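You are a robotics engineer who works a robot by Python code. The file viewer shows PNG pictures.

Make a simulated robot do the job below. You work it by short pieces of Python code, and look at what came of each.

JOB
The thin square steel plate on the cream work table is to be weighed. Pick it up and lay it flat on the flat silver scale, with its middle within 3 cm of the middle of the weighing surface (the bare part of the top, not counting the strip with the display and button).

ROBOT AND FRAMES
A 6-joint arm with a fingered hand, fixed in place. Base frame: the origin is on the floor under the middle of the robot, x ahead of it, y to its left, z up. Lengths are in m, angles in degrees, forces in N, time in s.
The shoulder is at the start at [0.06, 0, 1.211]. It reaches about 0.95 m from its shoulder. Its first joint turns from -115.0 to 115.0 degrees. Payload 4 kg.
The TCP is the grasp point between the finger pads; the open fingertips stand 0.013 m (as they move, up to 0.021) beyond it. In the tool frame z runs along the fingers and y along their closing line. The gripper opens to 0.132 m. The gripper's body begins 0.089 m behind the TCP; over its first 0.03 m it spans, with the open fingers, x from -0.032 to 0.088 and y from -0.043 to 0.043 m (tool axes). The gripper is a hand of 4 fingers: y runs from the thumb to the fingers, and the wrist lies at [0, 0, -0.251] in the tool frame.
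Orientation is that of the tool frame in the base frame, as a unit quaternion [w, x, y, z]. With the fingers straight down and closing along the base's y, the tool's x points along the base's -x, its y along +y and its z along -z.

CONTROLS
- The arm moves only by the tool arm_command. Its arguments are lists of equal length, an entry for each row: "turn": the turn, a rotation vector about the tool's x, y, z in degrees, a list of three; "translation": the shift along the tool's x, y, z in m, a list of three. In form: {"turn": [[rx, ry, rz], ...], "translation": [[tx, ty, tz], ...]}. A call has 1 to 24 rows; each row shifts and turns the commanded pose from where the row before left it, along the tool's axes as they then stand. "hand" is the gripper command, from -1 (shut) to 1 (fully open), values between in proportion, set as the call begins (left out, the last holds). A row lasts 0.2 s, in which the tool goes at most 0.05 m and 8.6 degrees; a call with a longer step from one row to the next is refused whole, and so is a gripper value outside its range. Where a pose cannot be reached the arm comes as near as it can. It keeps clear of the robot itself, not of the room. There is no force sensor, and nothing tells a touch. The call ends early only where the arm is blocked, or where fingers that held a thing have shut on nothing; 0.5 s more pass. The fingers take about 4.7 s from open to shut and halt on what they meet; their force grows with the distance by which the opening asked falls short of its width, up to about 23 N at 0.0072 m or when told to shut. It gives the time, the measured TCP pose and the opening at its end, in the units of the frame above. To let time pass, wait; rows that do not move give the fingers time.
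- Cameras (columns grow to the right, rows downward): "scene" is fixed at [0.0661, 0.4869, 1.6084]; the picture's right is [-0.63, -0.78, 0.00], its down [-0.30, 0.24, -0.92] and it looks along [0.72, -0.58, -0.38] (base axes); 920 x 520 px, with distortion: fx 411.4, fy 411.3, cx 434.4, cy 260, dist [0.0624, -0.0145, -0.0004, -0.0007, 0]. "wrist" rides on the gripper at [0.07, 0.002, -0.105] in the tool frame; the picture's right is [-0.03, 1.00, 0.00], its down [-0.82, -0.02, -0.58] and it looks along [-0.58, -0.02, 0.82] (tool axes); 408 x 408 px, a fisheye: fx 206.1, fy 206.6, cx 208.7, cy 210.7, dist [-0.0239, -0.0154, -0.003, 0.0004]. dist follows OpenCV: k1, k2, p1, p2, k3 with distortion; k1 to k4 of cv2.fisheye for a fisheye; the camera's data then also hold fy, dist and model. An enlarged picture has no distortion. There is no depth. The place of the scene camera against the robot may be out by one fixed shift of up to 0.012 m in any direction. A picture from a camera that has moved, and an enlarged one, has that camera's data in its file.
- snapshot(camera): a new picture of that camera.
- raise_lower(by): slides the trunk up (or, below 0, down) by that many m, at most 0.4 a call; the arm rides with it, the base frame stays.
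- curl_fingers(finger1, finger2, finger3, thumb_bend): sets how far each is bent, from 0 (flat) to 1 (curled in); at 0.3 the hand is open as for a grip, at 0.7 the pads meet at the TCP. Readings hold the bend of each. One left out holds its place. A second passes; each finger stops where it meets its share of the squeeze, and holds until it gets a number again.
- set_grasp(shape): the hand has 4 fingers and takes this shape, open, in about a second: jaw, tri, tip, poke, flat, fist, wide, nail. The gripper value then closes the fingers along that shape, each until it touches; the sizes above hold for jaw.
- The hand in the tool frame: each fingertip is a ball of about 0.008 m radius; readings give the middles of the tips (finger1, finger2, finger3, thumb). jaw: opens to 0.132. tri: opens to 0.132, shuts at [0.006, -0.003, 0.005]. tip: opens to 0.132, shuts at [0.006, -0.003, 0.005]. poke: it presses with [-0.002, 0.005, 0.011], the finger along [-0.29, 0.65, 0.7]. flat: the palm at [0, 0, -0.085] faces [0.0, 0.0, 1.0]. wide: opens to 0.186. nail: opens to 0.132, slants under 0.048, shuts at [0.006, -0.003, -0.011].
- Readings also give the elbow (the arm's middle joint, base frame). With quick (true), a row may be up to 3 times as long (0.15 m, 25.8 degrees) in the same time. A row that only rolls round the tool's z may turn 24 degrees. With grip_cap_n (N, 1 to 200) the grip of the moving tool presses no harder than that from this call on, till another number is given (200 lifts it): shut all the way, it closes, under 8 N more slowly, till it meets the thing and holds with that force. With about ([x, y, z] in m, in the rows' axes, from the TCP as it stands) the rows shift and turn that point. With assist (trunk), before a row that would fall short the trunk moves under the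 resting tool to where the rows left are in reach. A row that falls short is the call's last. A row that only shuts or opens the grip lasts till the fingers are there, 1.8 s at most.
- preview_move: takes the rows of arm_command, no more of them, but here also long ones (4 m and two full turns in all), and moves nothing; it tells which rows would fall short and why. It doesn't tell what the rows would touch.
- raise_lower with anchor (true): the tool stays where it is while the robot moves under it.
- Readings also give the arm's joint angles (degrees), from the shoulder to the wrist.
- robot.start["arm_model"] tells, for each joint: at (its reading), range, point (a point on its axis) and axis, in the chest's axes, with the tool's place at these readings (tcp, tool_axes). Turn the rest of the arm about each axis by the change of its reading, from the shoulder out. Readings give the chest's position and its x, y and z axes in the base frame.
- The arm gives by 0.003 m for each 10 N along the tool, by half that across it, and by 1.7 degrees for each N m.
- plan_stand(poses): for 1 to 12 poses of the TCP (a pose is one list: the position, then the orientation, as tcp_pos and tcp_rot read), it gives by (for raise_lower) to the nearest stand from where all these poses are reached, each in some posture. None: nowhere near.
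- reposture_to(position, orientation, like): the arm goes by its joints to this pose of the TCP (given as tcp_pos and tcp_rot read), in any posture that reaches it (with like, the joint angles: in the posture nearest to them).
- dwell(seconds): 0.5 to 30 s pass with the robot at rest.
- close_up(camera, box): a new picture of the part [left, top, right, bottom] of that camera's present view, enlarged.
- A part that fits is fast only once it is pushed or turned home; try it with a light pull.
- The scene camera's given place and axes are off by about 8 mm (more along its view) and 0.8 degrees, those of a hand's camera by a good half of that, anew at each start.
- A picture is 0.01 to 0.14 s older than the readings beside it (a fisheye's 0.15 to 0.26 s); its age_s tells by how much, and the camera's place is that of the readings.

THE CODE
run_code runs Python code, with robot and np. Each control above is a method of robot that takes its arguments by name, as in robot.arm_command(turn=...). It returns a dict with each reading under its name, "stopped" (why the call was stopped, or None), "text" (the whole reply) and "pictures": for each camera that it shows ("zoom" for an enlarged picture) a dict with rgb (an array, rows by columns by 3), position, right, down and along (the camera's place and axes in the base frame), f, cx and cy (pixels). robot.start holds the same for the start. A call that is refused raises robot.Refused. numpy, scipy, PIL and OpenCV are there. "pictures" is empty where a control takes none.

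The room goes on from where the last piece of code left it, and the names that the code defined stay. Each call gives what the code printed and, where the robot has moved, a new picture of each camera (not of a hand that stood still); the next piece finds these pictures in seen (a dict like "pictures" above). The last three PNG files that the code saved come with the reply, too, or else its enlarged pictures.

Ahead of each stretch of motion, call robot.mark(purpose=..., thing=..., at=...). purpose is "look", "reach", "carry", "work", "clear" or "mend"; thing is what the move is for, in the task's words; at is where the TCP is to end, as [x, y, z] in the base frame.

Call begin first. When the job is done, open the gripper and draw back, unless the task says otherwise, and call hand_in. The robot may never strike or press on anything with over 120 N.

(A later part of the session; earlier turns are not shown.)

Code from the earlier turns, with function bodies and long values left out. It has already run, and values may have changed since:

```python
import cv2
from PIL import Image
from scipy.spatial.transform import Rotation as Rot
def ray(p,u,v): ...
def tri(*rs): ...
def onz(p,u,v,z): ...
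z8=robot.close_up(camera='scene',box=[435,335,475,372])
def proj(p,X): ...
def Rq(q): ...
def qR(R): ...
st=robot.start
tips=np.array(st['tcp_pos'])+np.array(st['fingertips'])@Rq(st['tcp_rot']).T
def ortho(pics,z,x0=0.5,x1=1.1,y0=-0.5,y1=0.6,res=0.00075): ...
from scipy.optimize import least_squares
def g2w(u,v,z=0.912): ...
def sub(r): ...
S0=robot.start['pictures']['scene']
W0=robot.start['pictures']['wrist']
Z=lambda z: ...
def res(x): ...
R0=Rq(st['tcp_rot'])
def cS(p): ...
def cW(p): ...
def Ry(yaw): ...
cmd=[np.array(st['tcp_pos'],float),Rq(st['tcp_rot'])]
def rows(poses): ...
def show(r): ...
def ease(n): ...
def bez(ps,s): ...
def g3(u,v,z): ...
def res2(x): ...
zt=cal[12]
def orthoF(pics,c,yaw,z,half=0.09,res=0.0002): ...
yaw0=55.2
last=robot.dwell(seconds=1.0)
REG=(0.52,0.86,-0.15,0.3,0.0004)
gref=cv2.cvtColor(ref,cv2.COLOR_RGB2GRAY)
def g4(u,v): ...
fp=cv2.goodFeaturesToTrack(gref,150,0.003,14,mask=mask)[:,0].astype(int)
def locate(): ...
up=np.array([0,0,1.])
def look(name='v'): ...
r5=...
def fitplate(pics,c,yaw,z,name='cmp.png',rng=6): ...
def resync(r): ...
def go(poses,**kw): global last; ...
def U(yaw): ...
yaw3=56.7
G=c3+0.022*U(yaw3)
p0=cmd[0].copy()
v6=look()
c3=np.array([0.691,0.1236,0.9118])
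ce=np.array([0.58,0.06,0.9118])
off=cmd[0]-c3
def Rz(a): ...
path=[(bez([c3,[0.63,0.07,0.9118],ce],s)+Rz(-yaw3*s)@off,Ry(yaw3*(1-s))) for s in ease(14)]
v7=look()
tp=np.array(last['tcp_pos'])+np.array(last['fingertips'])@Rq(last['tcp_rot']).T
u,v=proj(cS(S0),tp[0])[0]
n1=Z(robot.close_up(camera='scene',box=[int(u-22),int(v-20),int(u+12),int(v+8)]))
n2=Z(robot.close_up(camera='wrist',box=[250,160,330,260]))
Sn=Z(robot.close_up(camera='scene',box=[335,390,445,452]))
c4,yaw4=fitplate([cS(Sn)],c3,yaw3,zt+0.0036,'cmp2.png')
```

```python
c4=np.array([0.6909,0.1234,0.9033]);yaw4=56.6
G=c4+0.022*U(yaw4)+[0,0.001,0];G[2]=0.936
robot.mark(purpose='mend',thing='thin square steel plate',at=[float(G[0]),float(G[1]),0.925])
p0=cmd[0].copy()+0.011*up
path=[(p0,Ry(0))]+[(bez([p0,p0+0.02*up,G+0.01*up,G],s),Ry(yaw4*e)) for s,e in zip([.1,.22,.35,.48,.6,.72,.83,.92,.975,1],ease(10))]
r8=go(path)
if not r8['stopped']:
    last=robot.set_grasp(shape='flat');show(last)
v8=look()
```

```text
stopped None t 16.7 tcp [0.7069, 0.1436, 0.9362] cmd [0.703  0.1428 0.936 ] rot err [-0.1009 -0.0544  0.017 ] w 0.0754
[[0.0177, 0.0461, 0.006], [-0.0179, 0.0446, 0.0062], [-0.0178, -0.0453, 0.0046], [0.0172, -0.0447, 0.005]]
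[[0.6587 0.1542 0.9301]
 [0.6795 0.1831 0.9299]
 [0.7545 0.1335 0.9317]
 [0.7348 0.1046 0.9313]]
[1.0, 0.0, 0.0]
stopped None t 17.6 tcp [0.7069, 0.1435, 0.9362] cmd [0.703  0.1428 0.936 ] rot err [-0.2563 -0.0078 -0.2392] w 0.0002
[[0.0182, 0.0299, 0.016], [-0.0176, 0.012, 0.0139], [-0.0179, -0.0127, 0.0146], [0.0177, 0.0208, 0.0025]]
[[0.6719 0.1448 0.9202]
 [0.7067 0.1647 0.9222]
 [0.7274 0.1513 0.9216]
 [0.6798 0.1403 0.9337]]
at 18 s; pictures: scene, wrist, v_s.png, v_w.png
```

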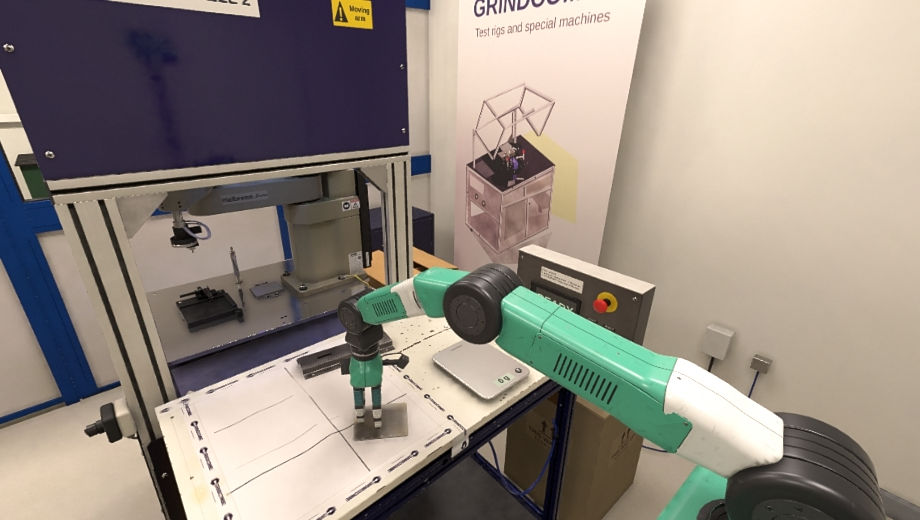

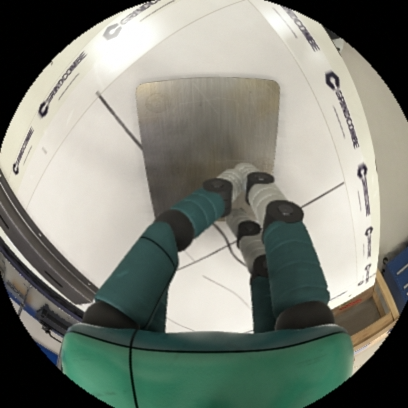

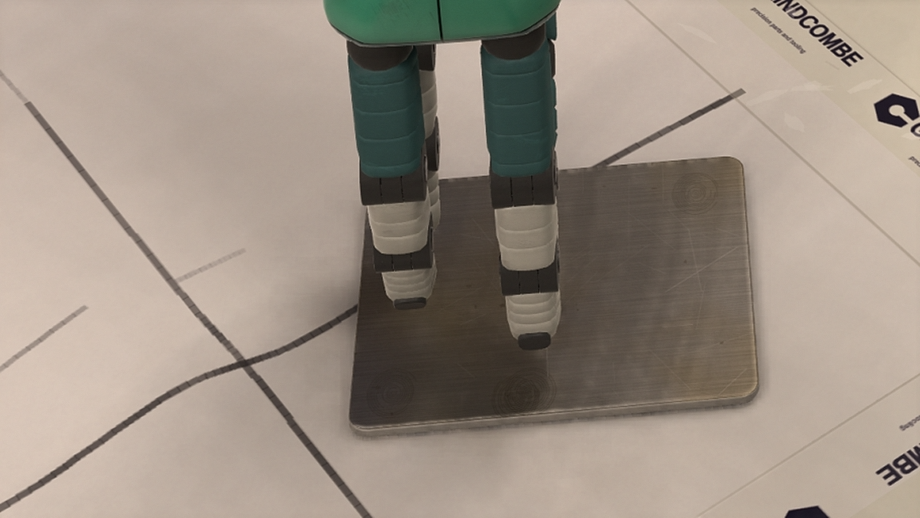

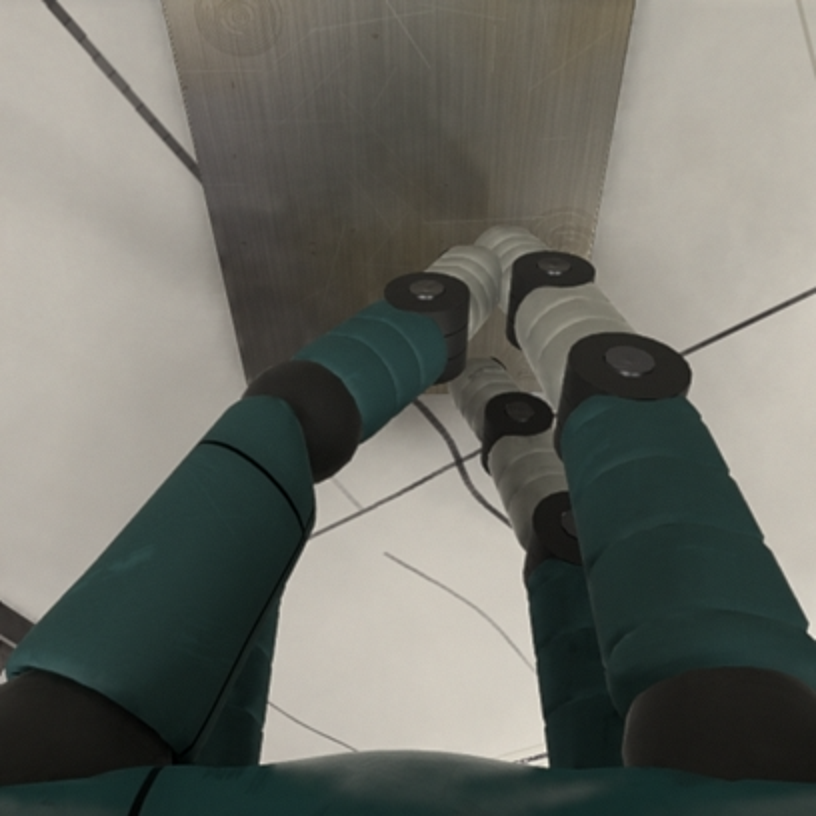

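```python
w0=cW(W0);camT=R0.T@(w0['position']-np.array(st['tcp_pos']));axT=[R0.T@w0[k] for k in('right','down','along')]
def toolpt(p,u,v,xpl):
    d=(u-p['cx'])/p['f']*axT[0]+(v-p['cy'])/p['f']*axT[1]+axT[2];return camT+d*(xpl-camT[0])/d[0]
w=v8[1]
def sl(name,uv,tip):
    h=toolpt(w,uv[0]/2-.25,uv[1]/2-.25,tip[0]+0.0105);d=np.array(tip)-h;print(name,h,'len',np.hypot(d[1],d[2]).round(4),'slant',np.degrees(np.arctan2(-d[1],d[2])).round(1))
sl('f1 .107',(764,287),(0.018,0.0617,0.005));sl('f2 .107',(705,441),(-0.018,0.0615,0.005));sl('f3 .107',(97,449),(-0.018,-0.0617,0.005));sl('th .107',(48,300),(0.018,-0.062,0.005))
sl('f1 .075',(701,286),(0.018,0.0455,0.0055));sl('f2 .075',(659,434),(-0.018,0.046,0.005));sl('f3 .075',(152,440),(-0.018,-0.045,0.005));sl('th .075',(126,299),(0.018,-0.045,0.005))
sl('f1 flat',(553,266),(0.018,0.030,0.016));sl('f2 flat',(520,410),(-0.018,0.012,0.014))
print(toolpt(w,630/2,361/2,0.0295))
n1=Z(robot.close_up(camera='scene',box=[350,405,390,432]));Image.fromarray(n1['rgb']).save('n1.png')
tp=np.array(last['tcp_pos'])+np.array(last['fingertips'])@Rq(last['tcp_rot']).T;print(proj(cS(n1),tp))
n2=Z(robot.close_up(camera='wrist',box=[195,160,275,260]));Image.fromarray(n2['rgb']).resize((816,816),Image.BICUBIC).save('n2.png')
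# nail of finger1 in the start close-up, on the finger's mid plane
p=cS(Z(z8))
def onx(p,u,v,x):
    o,d=ray(p,u,v);return o+d*(x-o[0])/d[0]
hub=onx(p,609,240,tips[0][0]-0.0105);print('hub',hub-tips[0],'nail mid',onx(p,485,410,tips[0][0])-tips[0],'nail end',onx(p,483,437,tips[0][0])-tips[0],'nail top',onx(p,488,384,tips[0][0])-tips[0])
```

```text
f1 .107 [ 0.0285  0.0632 -0.0201] len 0.0252 slant 3.3
f2 .107 [-0.0075  0.0633 -0.0198] len 0.0249 slant 4.3
f3 .107 [-0.0075 -0.064  -0.0189] len 0.024 slant -5.6
th .107 [ 0.0285 -0.0606 -0.0197] len 0.0248 slant 3.3
f1 .075 [ 0.0285  0.0527 -0.0193] len 0.0259 slant 16.2
f2 .075 [-0.0075  0.0547 -0.0174] len 0.024 slant 21.2
f3 .075 [-0.0075 -0.0533 -0.0164] len 0.023 slant -21.2
th .075 [ 0.0285 -0.0469 -0.0199] len 0.025 slant -4.4
f1 flat [ 0.0285  0.0291 -0.0103] len 0.0263 slant -1.9
f2 flat [-0.0075  0.0268 -0.0087] len 0.0271 slant 33.1
[ 0.0295  0.0326 -0.0429]
[[567.097  345.7635]
 [313.006  259.8252]
 [320.8827 136.9765]
 [559.1812 223.2138]]
hub [-0.0105 -0.0023  0.0225] nail mid [ 0.      0.0066 -0.0031] nail end [ 0.      0.0069 -0.0069] nail top [0.     0.0063 0.0004]
at 18 s; pictures: n1.png, n2.png
```

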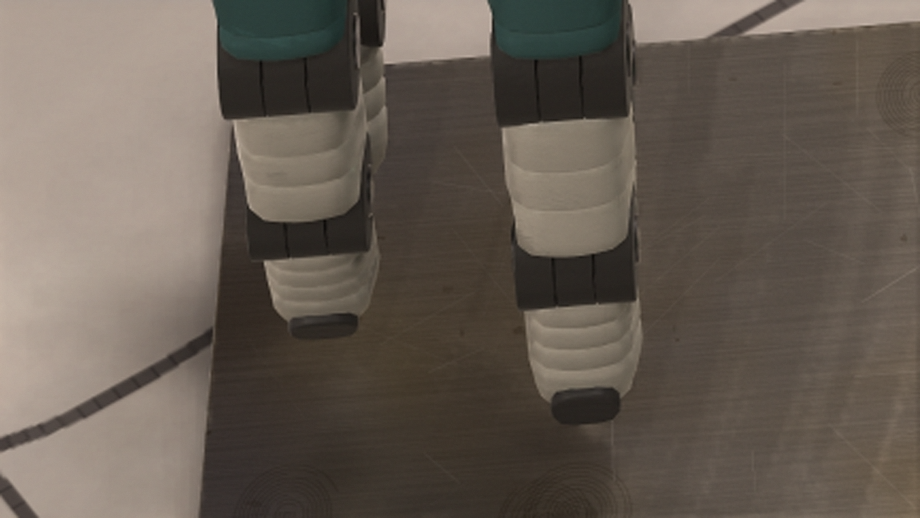

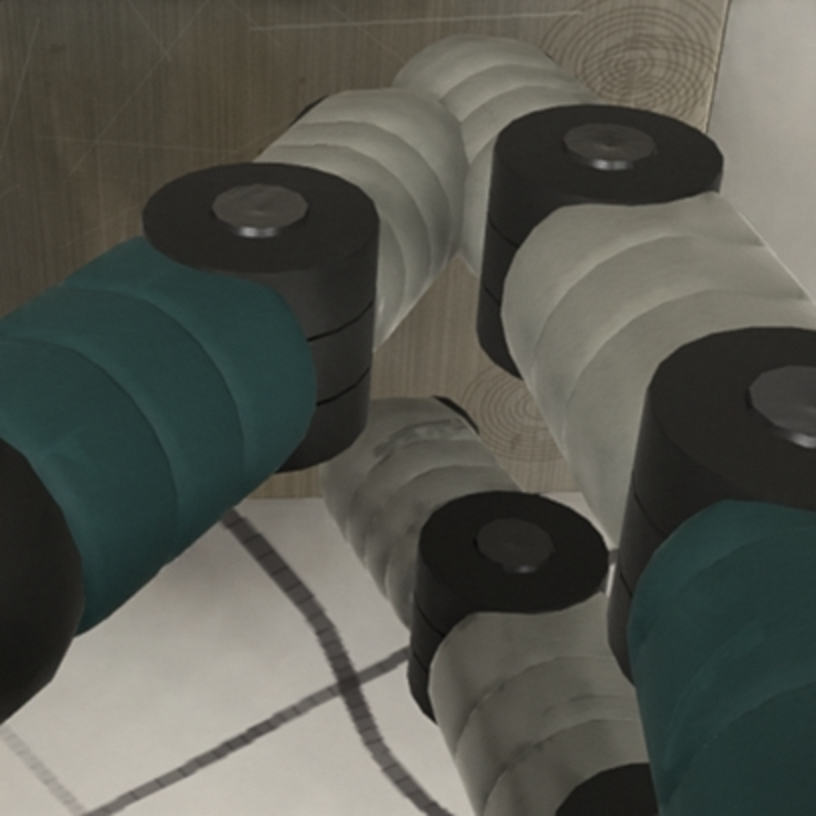

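```python
def locate():
    Ws=[cW(Z(robot.close_up(camera='wrist',box=[x,y,x+110,y+110]))) for x in (60,150,240) for y in (50,140,225)]
    g=cv2.cvtColor(ortho(Ws,zt,*REG),cv2.COLOR_RGB2GRAY);o=Ws[0]['position'].copy();L=[]
    for u,v in fp:
        r=cv2.matchTemplate(g[v-26:v+27,u-26:u+27],gref[v-12:v+13,u-12:u+13],cv2.TM_CCOEFF_NORMED);xx,yy,mx=sub(r)
        if mx>0.88: L.append((g4(u,v),g4(u+xx-14,v+yy-14)-o))
    def f(x):
        R=Rot.from_rotvec(x[3:]).as_matrix();p=o+x[:3];r=[]
        for X,d in L:
            d=R@d;r+=list((p+d*(zt-p[2])/d[2]-X)[:2]/0.0002)
        return np.r_[r,x[:3]/0.003,x[3:]/0.005]
    s=least_squares(f,np.zeros(6),loss='soft_l1');R=Rot.from_rotvec(s.x[3:]).as_matrix()
    for q in Ws:
        q['position']=q['position']+s.x[:3]
        for k in('right','down','along'):q[k]=R@q[k]
    q=Ws[0]
    T=np.stack([q['right'],q['down'],q['along']],1)@np.stack([w0['right'],w0['down'],w0['along']],1).T
    t=q['position']+T@(np.array(st['tcp_pos'])-w0['position'])
    print(len(L),'shift',s.x[:3],'res',np.median(np.abs(s.fun)).round(2),'tcp by camera',t,'minus cmd',t-cmd[0],'rot',Rot.from_matrix(T@R0@cmd[1].T).as_rotvec(degrees=True))
    return Ws,t
Ws,t=locate()
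cmd[0]=t.copy()
gam=37.8;psi=yaw4+gam-90
G=np.array([c4[0],c4[1],0.920])
robot.mark(purpose='mend',thing='thin square steel plate',at=[float(G[0]),float(G[1]),0.913])
last=robot.set_grasp(shape='jaw')
p0=cmd[0].copy()
r9=go([(bez([p0,G+0.014*up,G],s),Ry(yaw4+(psi-yaw4)*s)) for s in list(ease(10))+[1]],hand=1.0)
Ws,t=locate()
v9=look()
```

```text
79 shift [-0.0011 -0.0016  0.0004] res 0.32 tcp by camera [0.7051 0.1413 0.9369] minus cmd [ 0.0021 -0.0015  0.0009] rot [-0.1811 -0.0707 -0.091 ]
stopped None t 20.9 tcp [0.691, 0.1254, 0.9192] cmd [0.6909 0.1234 0.92  ] rot err [ 0.2379 -0.2203  0.1858] w 0.1315
[[0.0183, 0.0745, 0.0044], [-0.0168, 0.074, 0.0057], [-0.018, -0.0733, 0.0057], [0.0183, -0.0743, 0.0046]]
[[0.6668 0.1982 0.915 ]
 [0.7019 0.2005 0.9139]
 [0.7148 0.0538 0.9133]
 [0.6787 0.0499 0.9142]]
[1.0, 0.0, -0.0001]
69 shift [-0.001  -0.0028  0.0022] res 0.25 tcp by camera [0.6904 0.124  0.9202] minus cmd [-0.0005  0.0006  0.0002] rot [ 0.2296 -0.2616  0.62  ]
at 21 s; pictures: scene, wrist, v_s.png, v_w.png
```

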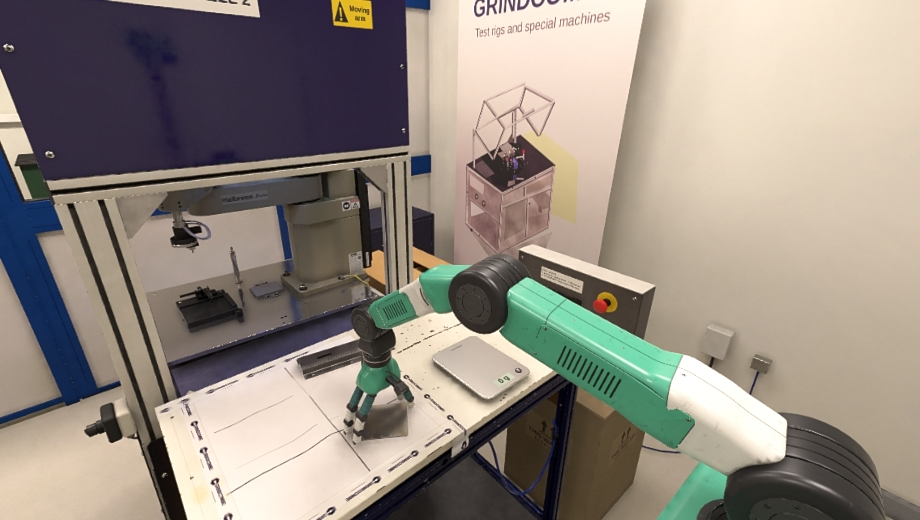

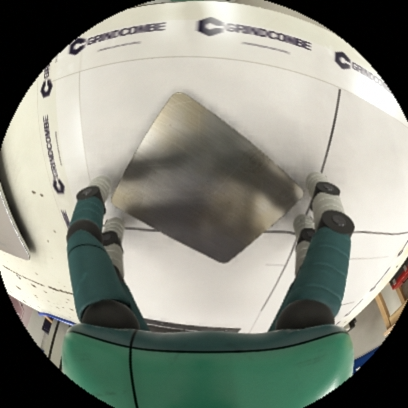

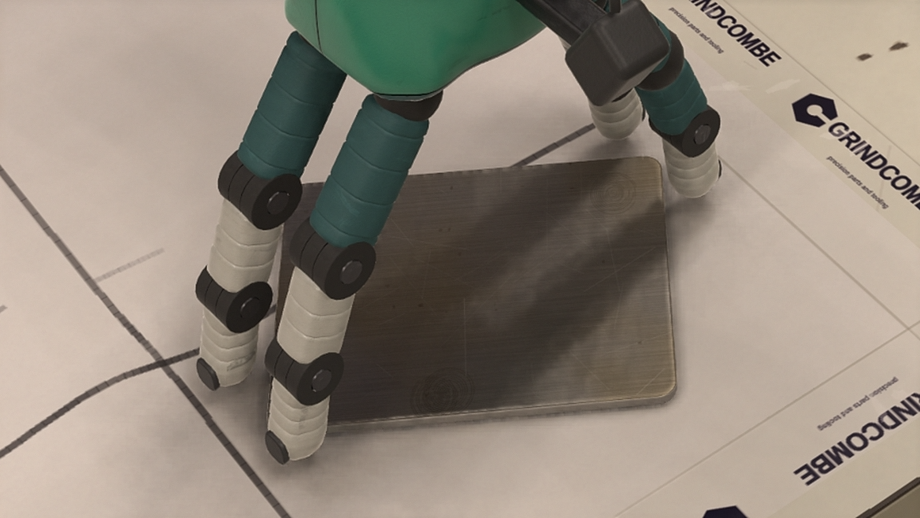

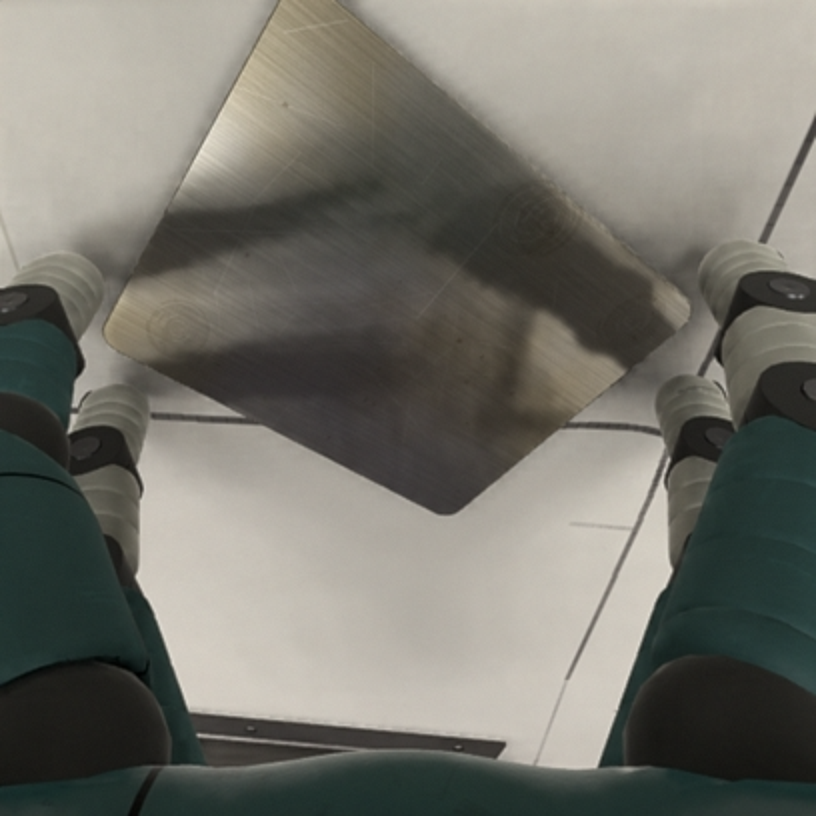

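```python
G=np.array([c4[0]+0.0003,c4[1]-0.0003,0.9129])
p0=cmd[0].copy()
robot.mark(purpose='reach',thing='thin square steel plate',at=[float(v) for v in G])
r10=go([(bez([p0,G],s),Ry(psi-0.3)) for s in (0.45,0.9,1)])
r10=go([(G.copy(),Ry(psi-0.3))]*2,hand=0.91,grip_cap_n=4)
Ws,t=locate()
v10=look()
print(fitplate([cS(v10[0])],c4,yaw4,zt+0.0036,'cmp2.png'))
```

```text
stopped None t 21.8 tcp [0.6913, 0.1256, 0.9127] cmd [0.6912 0.1231 0.9129] rot err [ 0.1228 -0.225  -0.0869] w 0.1315
[[0.0183, 0.0745, 0.0044], [-0.0183, 0.0742, 0.0046], [-0.0181, -0.0741, 0.0052], [0.0183, -0.0743, 0.0046]]
[[0.6678 0.1986 0.9084]
 [0.7044 0.2009 0.9083]
 [0.7146 0.053  0.9074]
 [0.6783 0.0502 0.9079]]
[1.0, 0.0, 0.0002]
stopped None t 22.7 tcp [0.6913, 0.1258, 0.9141] cmd [0.6912 0.1231 0.9129] rot err [ 0.2373 -0.2209 -0.0869] w 0.1285
[[0.0188, 0.0674, 0.0068], [-0.0181, 0.0664, 0.008], [-0.0172, -0.0688, 0.0065], [0.018, -0.0688, 0.0068]]
[[0.6679 0.1917 0.9075]
 [0.7047 0.1933 0.9064]
 [0.7133 0.0584 0.9074]
 [0.6782 0.0559 0.907 ]]
[1.0, 0.0, 0.0004]
62 shift [-0.0013 -0.      0.0001] res 0.27 tcp by camera [0.6901 0.1245 0.9146] minus cmd [-0.0011  0.0014  0.0017] rot [ 0.1235 -0.3237 -0.0322]
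(array([0.6903, 0.1224, 0.9032]), np.float64(56.31379746380749))
at 23 s; pictures: scene, wrist, v_s.png, v_w.png, cmp2.png
```

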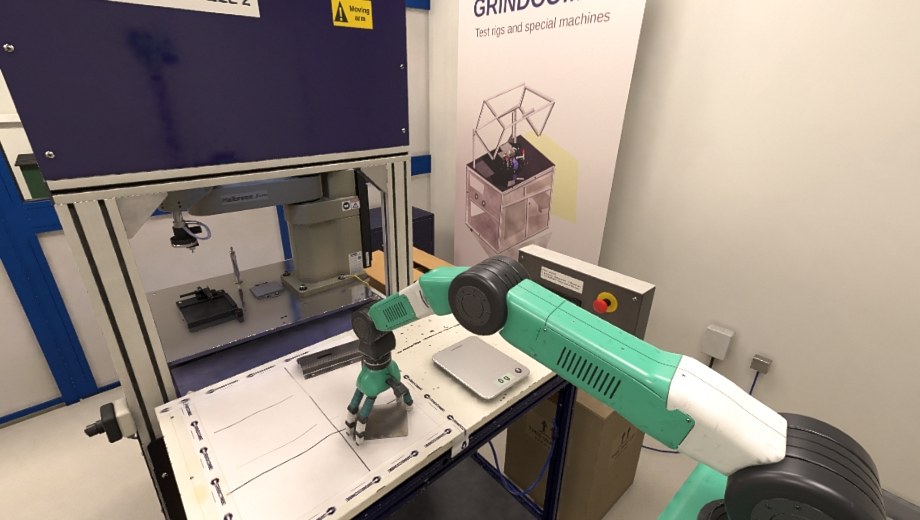

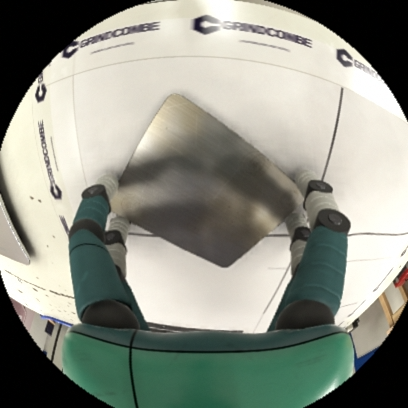

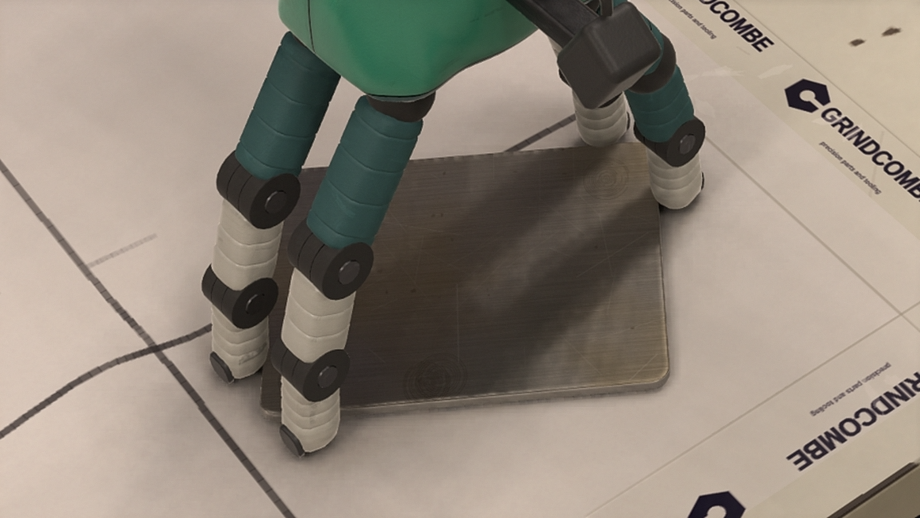

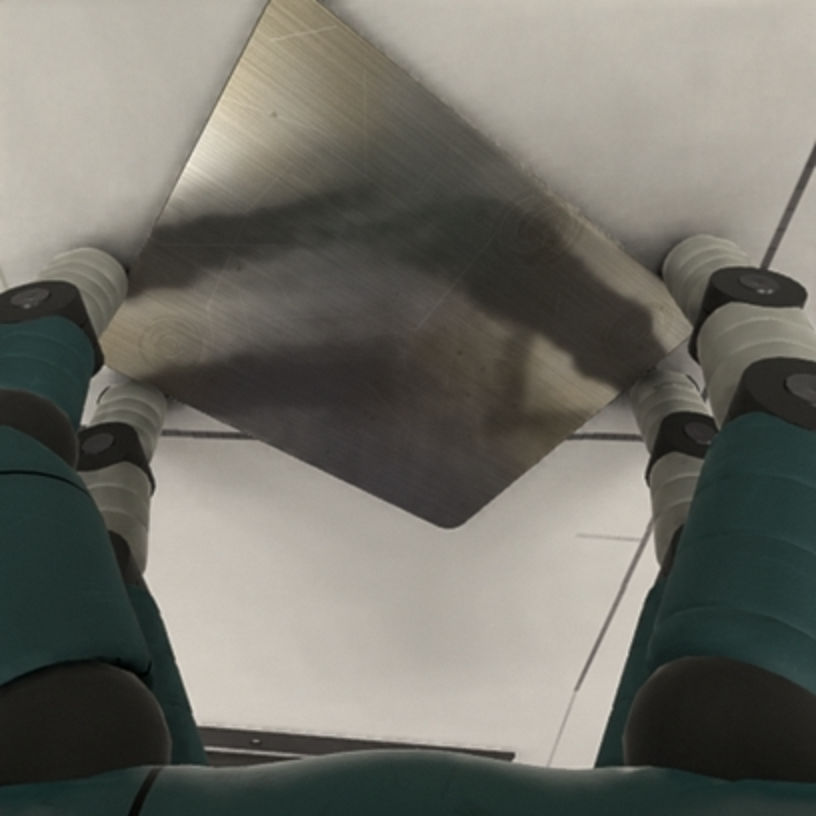

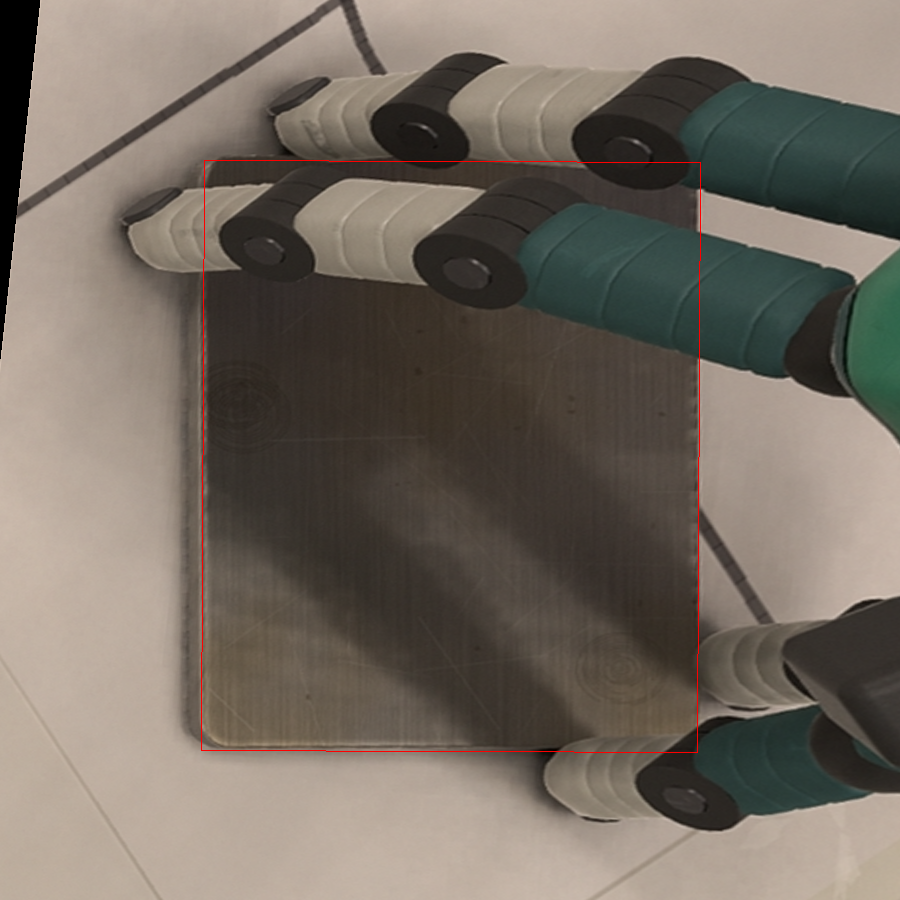

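```python
p0=cmd[0].copy();p0[2]=0.9135;pe=np.array([0.578,0.07,0.9135]);psi0=psi-0.3
f=lambda s:(bez([p0,[0.63,0.08,0.9135],pe],s),Ry(psi0-56.4*s))
robot.mark(purpose='work',thing='thin square steel plate',at=[0.558,0.07,0.9135])
r11=go([f(s) for s in (0.02,0.07,0.14,0.22,0.29)])
def scn():
    u,v=proj(cS(S0),np.array([cmd[0][0],cmd[0][1],zt]))[0]
    return cS(Z(robot.close_up(camera='scene',box=[int(u-62),int(v-35),int(u+62),int(v+35)])))
c5,yaw5=fitplate([scn()],cmd[0],56.4*0.71,zt+0.0036,'cmp2.png',rng=9);print(c5,yaw5,56.4*.71)
v11=look()
```

```text
stopped None t 24.3 tcp [0.6554, 0.1037, 0.9131] cmd [0.6565 0.1009 0.9135] rot err [ 0.1912 -0.3663 -0.1459] w 0.1244
[[0.0183, 0.0709, 0.006], [-0.0172, 0.0715, 0.0053], [-0.0181, -0.0712, 0.0051], [0.0178, -0.0719, 0.0049]]
[[0.6528 0.1769 0.9073]
 [0.6876 0.1699 0.9082]
 [0.6578 0.0303 0.9078]
 [0.6226 0.0373 0.9078]]
[1.0, 0.0, 0.0]
[0.6573 0.1038 0.9032] 42.273372646535876 40.044
at 24 s; pictures: scene, wrist, cmp2.png, v_s.png, v_w.png
```

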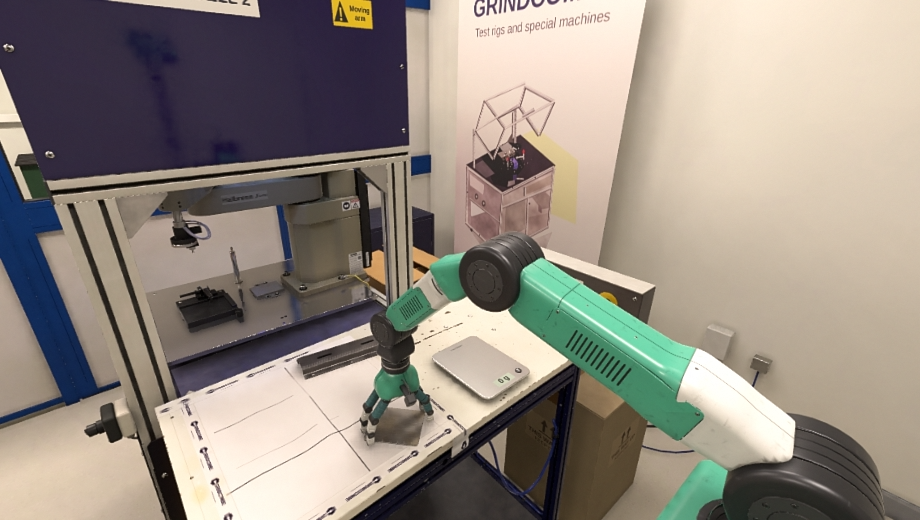

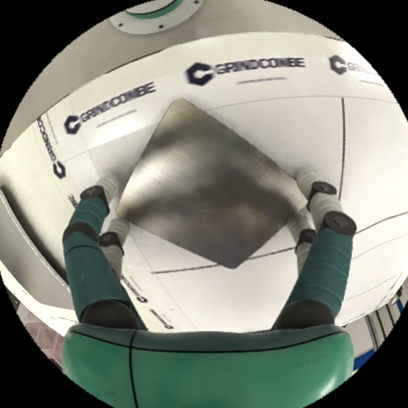

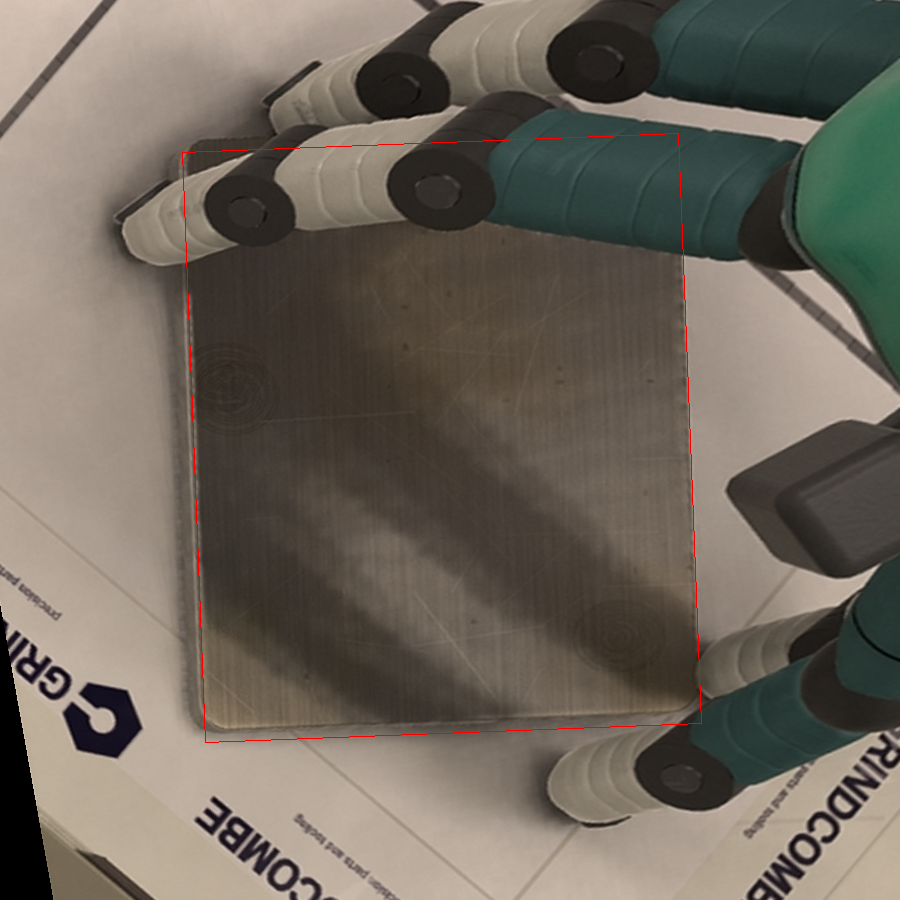

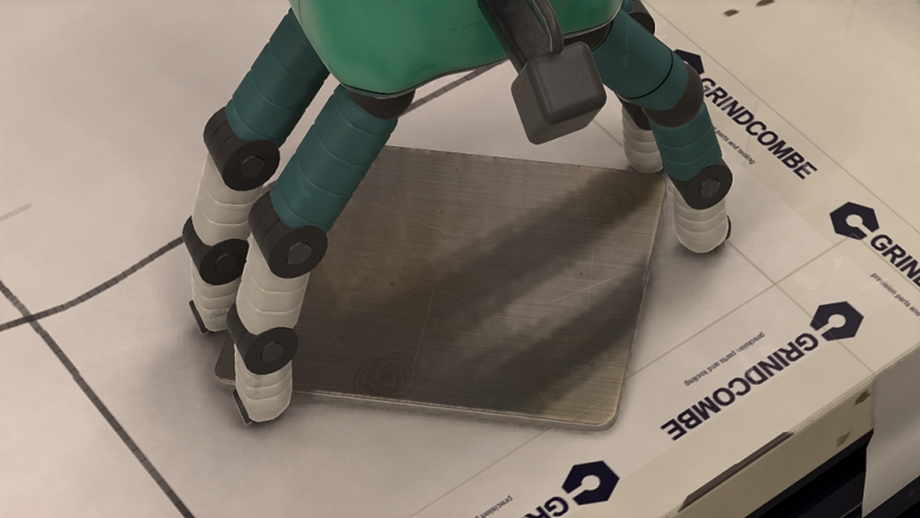

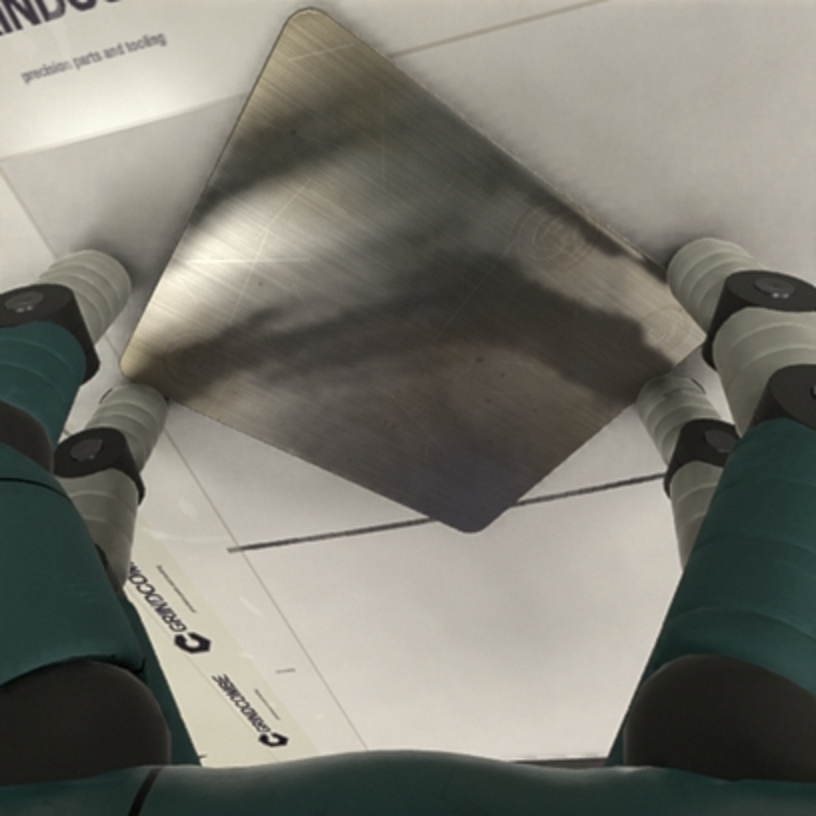

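```python
pe=np.array([0.567,0.07,0.9135])
f=lambda s:(bez([p0,[0.63,0.08,0.9135],pe],s),Ry(psi0-58.6*s))
r12=go([f(0.29+0.71*s) for s in list(ease(11))+[1]])
Ws,t=locate()
c5,yaw5=fitplate(Ws,cmd[0],0,zt+0.0036,'cmp.png');print(c5,yaw5)
print(fitplate([scn()],cmd[0],0,zt+0.0036,'cmp2.png'))
```

```text
stopped None t 26.7 tcp [0.5666, 0.0722, 0.9143] cmd [0.567  0.07   0.9135] rot err [ 0.4509 -0.877  -0.1681] w 0.1257
[[0.0176, 0.0708, 0.0056], [-0.0172, 0.0715, 0.0053], [-0.0181, -0.0712, 0.0051], [0.0178, -0.0719, 0.0049]]
[[0.6143 0.1275 0.9099]
 [0.6349 0.0996 0.9103]
 [0.5191 0.0163 0.908 ]
 [0.4977 0.0452 0.9081]]
[1.0, 0.0, 0.0003]
68 shift [ 0.002  -0.0013  0.0017] res 0.22 tcp by camera [0.5682 0.0729 0.9144] minus cmd [0.0012 0.0029 0.0009] rot [ 0.6135 -0.5782  0.4215]
[0.5781 0.0759 0.9032] 4.702505657788654
(array([0.5613, 0.0761, 0.9032]), np.float64(1.287389859660482))
at 27 s; pictures: scene, wrist, cmp.png, cmp2.png
```

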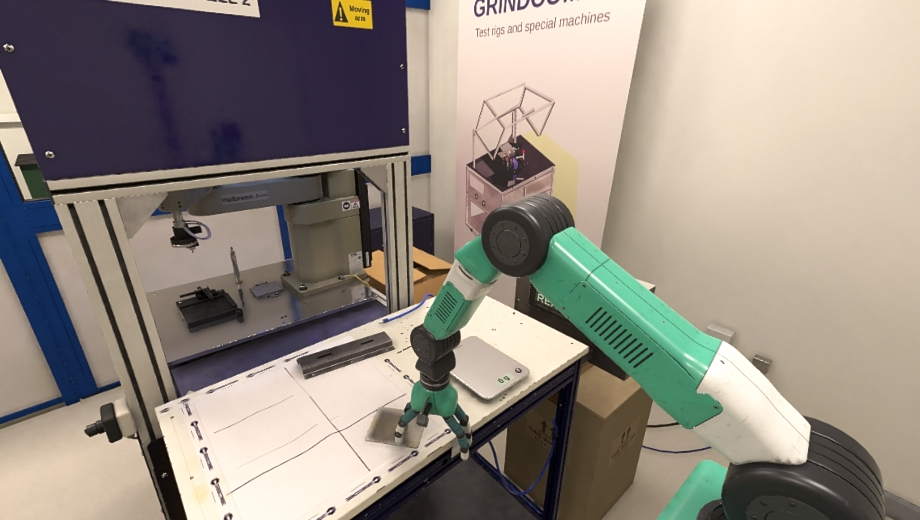

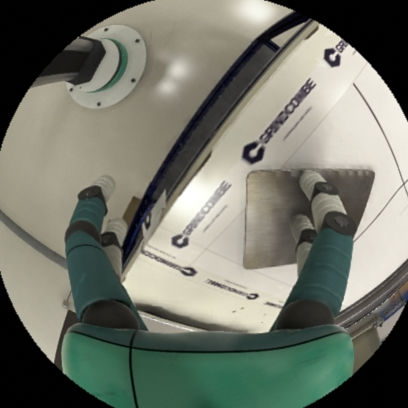

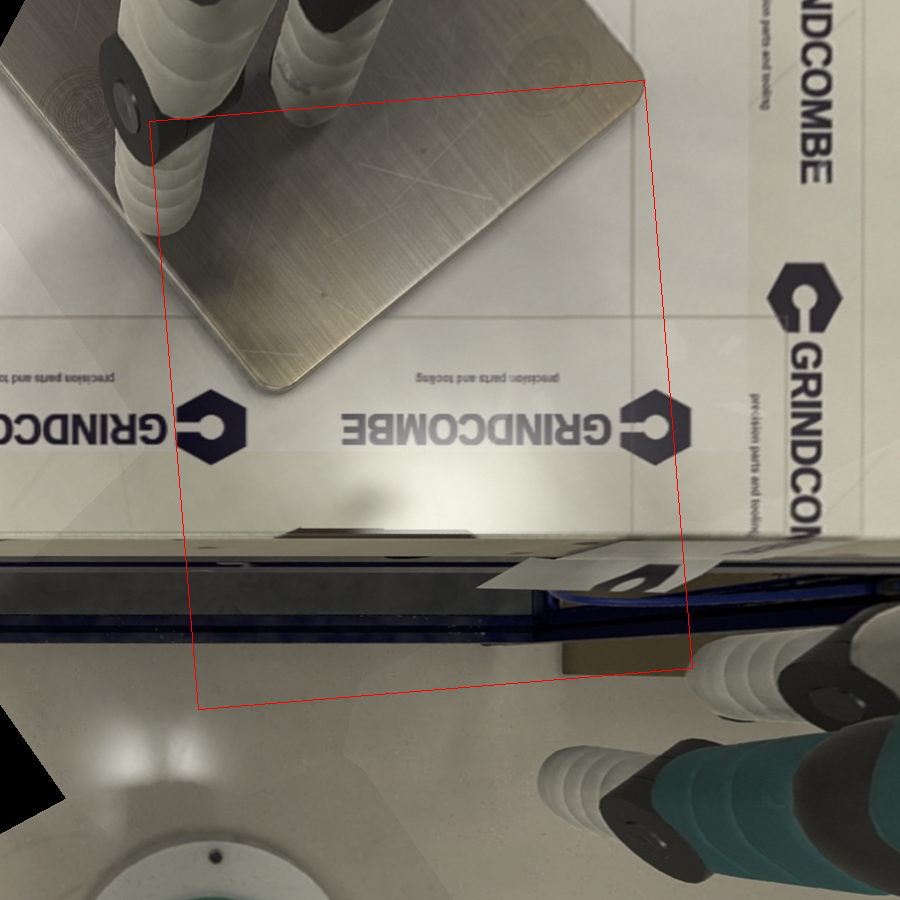

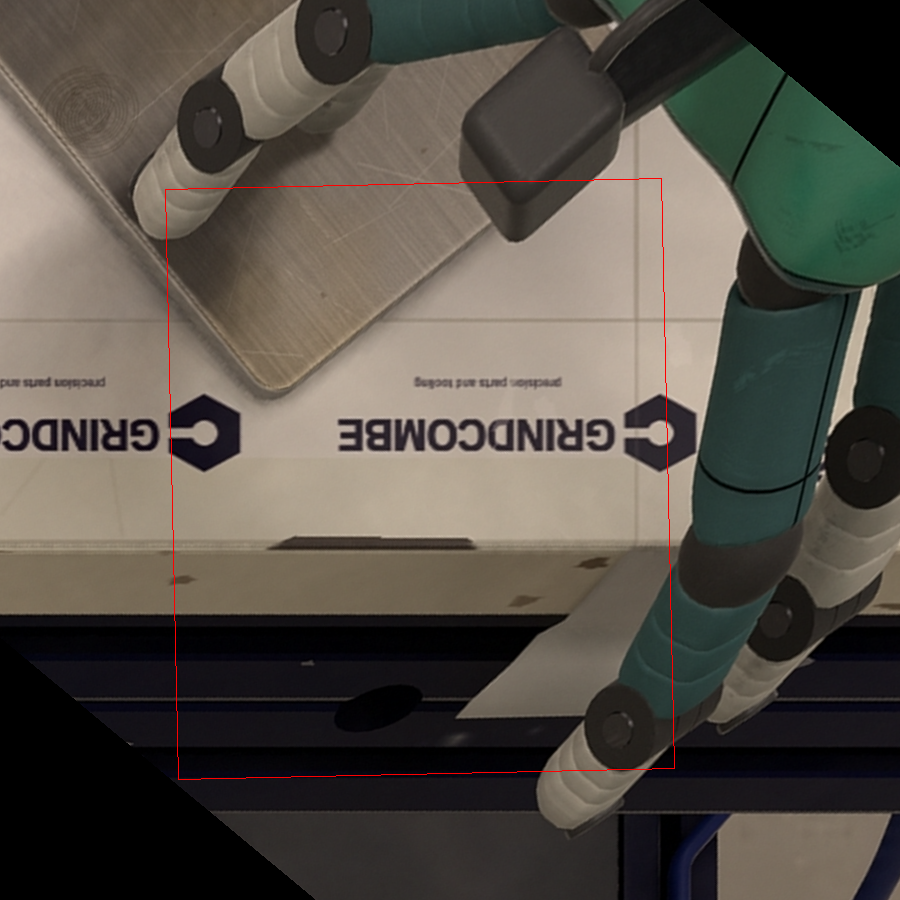

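```python
c5,yaw5=fitplate(Ws,[0.654,0.103],40,zt+0.0036,'cmp.png');print(c5,yaw5)
print(fitplate([cS(Z(robot.close_up(camera='scene',box=[340,395,450,457])))],[0.654,0.103],40,zt+0.0036,'cmp2.png'))
```

```text
[0.6532 0.1038 0.9032] 39.781139484147154
(array([0.6543, 0.104 , 0.9032]), np.float64(39.8285474038303))
at 27 s; pictures: cmp.png, cmp2.png
```

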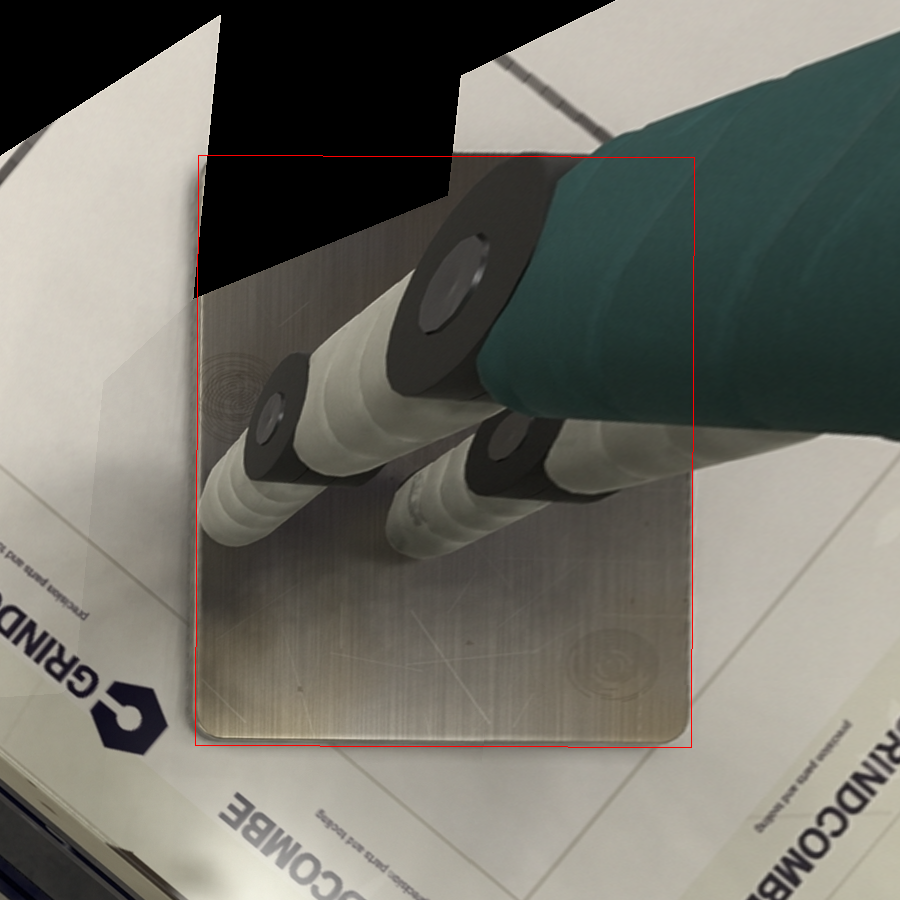

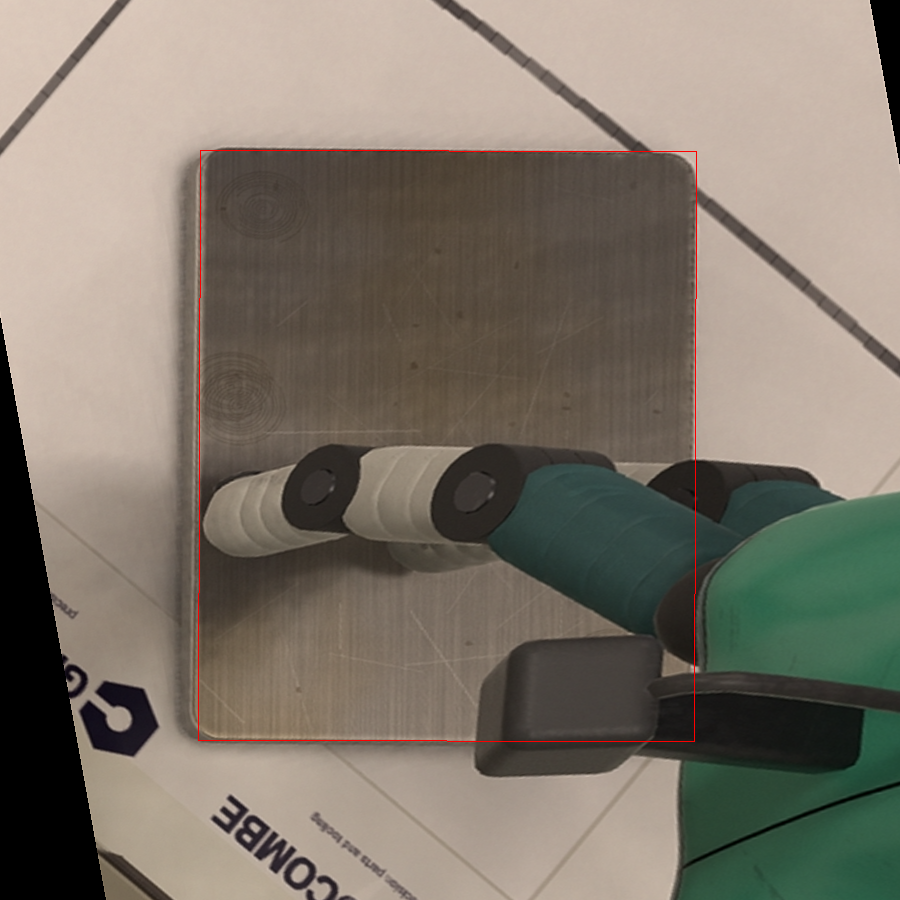

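```python
c5=np.array([0.654,0.1042,0.9033]);yaw5=39.8
psiA=psi0-58.6;psiB=yaw5+gam-90
G=np.array([c5[0]+0.0007,c5[1]-0.0014,0.9087])
robot.mark(purpose='mend',thing='thin square steel plate',at=[float(G[0]),float(G[1]),0.912])
p0=cmd[0].copy()+0.008*up;p1=G+0.012*up
path=[(p0,Ry(psiA))]+[(bez([p0,p0+0.014*up,p1+0.014*up,p1],s),Ry(psiA+(psiB-psiA)*e)) for s,e in zip(np.arange(1,9)/8,ease(8))]+[(G+h*up,Ry(psiB)) for h in (0.007,0.003,0,0)]
r13=go(path)
Ws,t=locate()
def rel(c,yaw,t):
    tp=t+np.array(last['fingertips'])@Rq(last['tcp_rot']).T;d=(tp-c)@Rz(yaw)
    print('tip centre to edge, mm',np.round(1000*np.maximum(np.abs(d[:,0])-0.059,np.abs(d[:,1])-0.0495),1),'z',tp[:,2])
c6,yaw6=fitplate(Ws,c5,yaw5,zt+0.0036,'cmp.png');print(c6,yaw6);rel(c6,yaw6,t)
v=look()
```

```text
stopped None t 29.4 tcp [0.6542, 0.1045, 0.9138] cmd [0.6547 0.1028 0.9087] rot err [ 0.1139 -0.0124 -0.2298] w 0.1258
[[0.018, 0.0703, 0.0052], [-0.0172, 0.0715, 0.0053], [-0.0181, -0.0712, 0.0051], [0.0178, -0.0719, 0.0049]]
[[0.652  0.177  0.9087]
 [0.6866 0.1705 0.9086]
 [0.6563 0.0311 0.9086]
 [0.6211 0.0382 0.9088]]
[1.0, 0.0, 0.0007]
98 shift [-0.0004 -0.001   0.0016] res 0.29 tcp by camera [0.6536 0.1039 0.9129] minus cmd [-0.0011  0.0011  0.0042] rot [ 0.1023  0.0266 -0.0823]
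[0.6543 0.1039 0.9032] 39.97374123761323
tip centre to edge, mm [7.9 7.7 7.7 9.5] z [0.9079 0.9078 0.9077 0.9079]
at 29 s; pictures: scene, wrist, cmp.png, v_s.png, v_w.png
```

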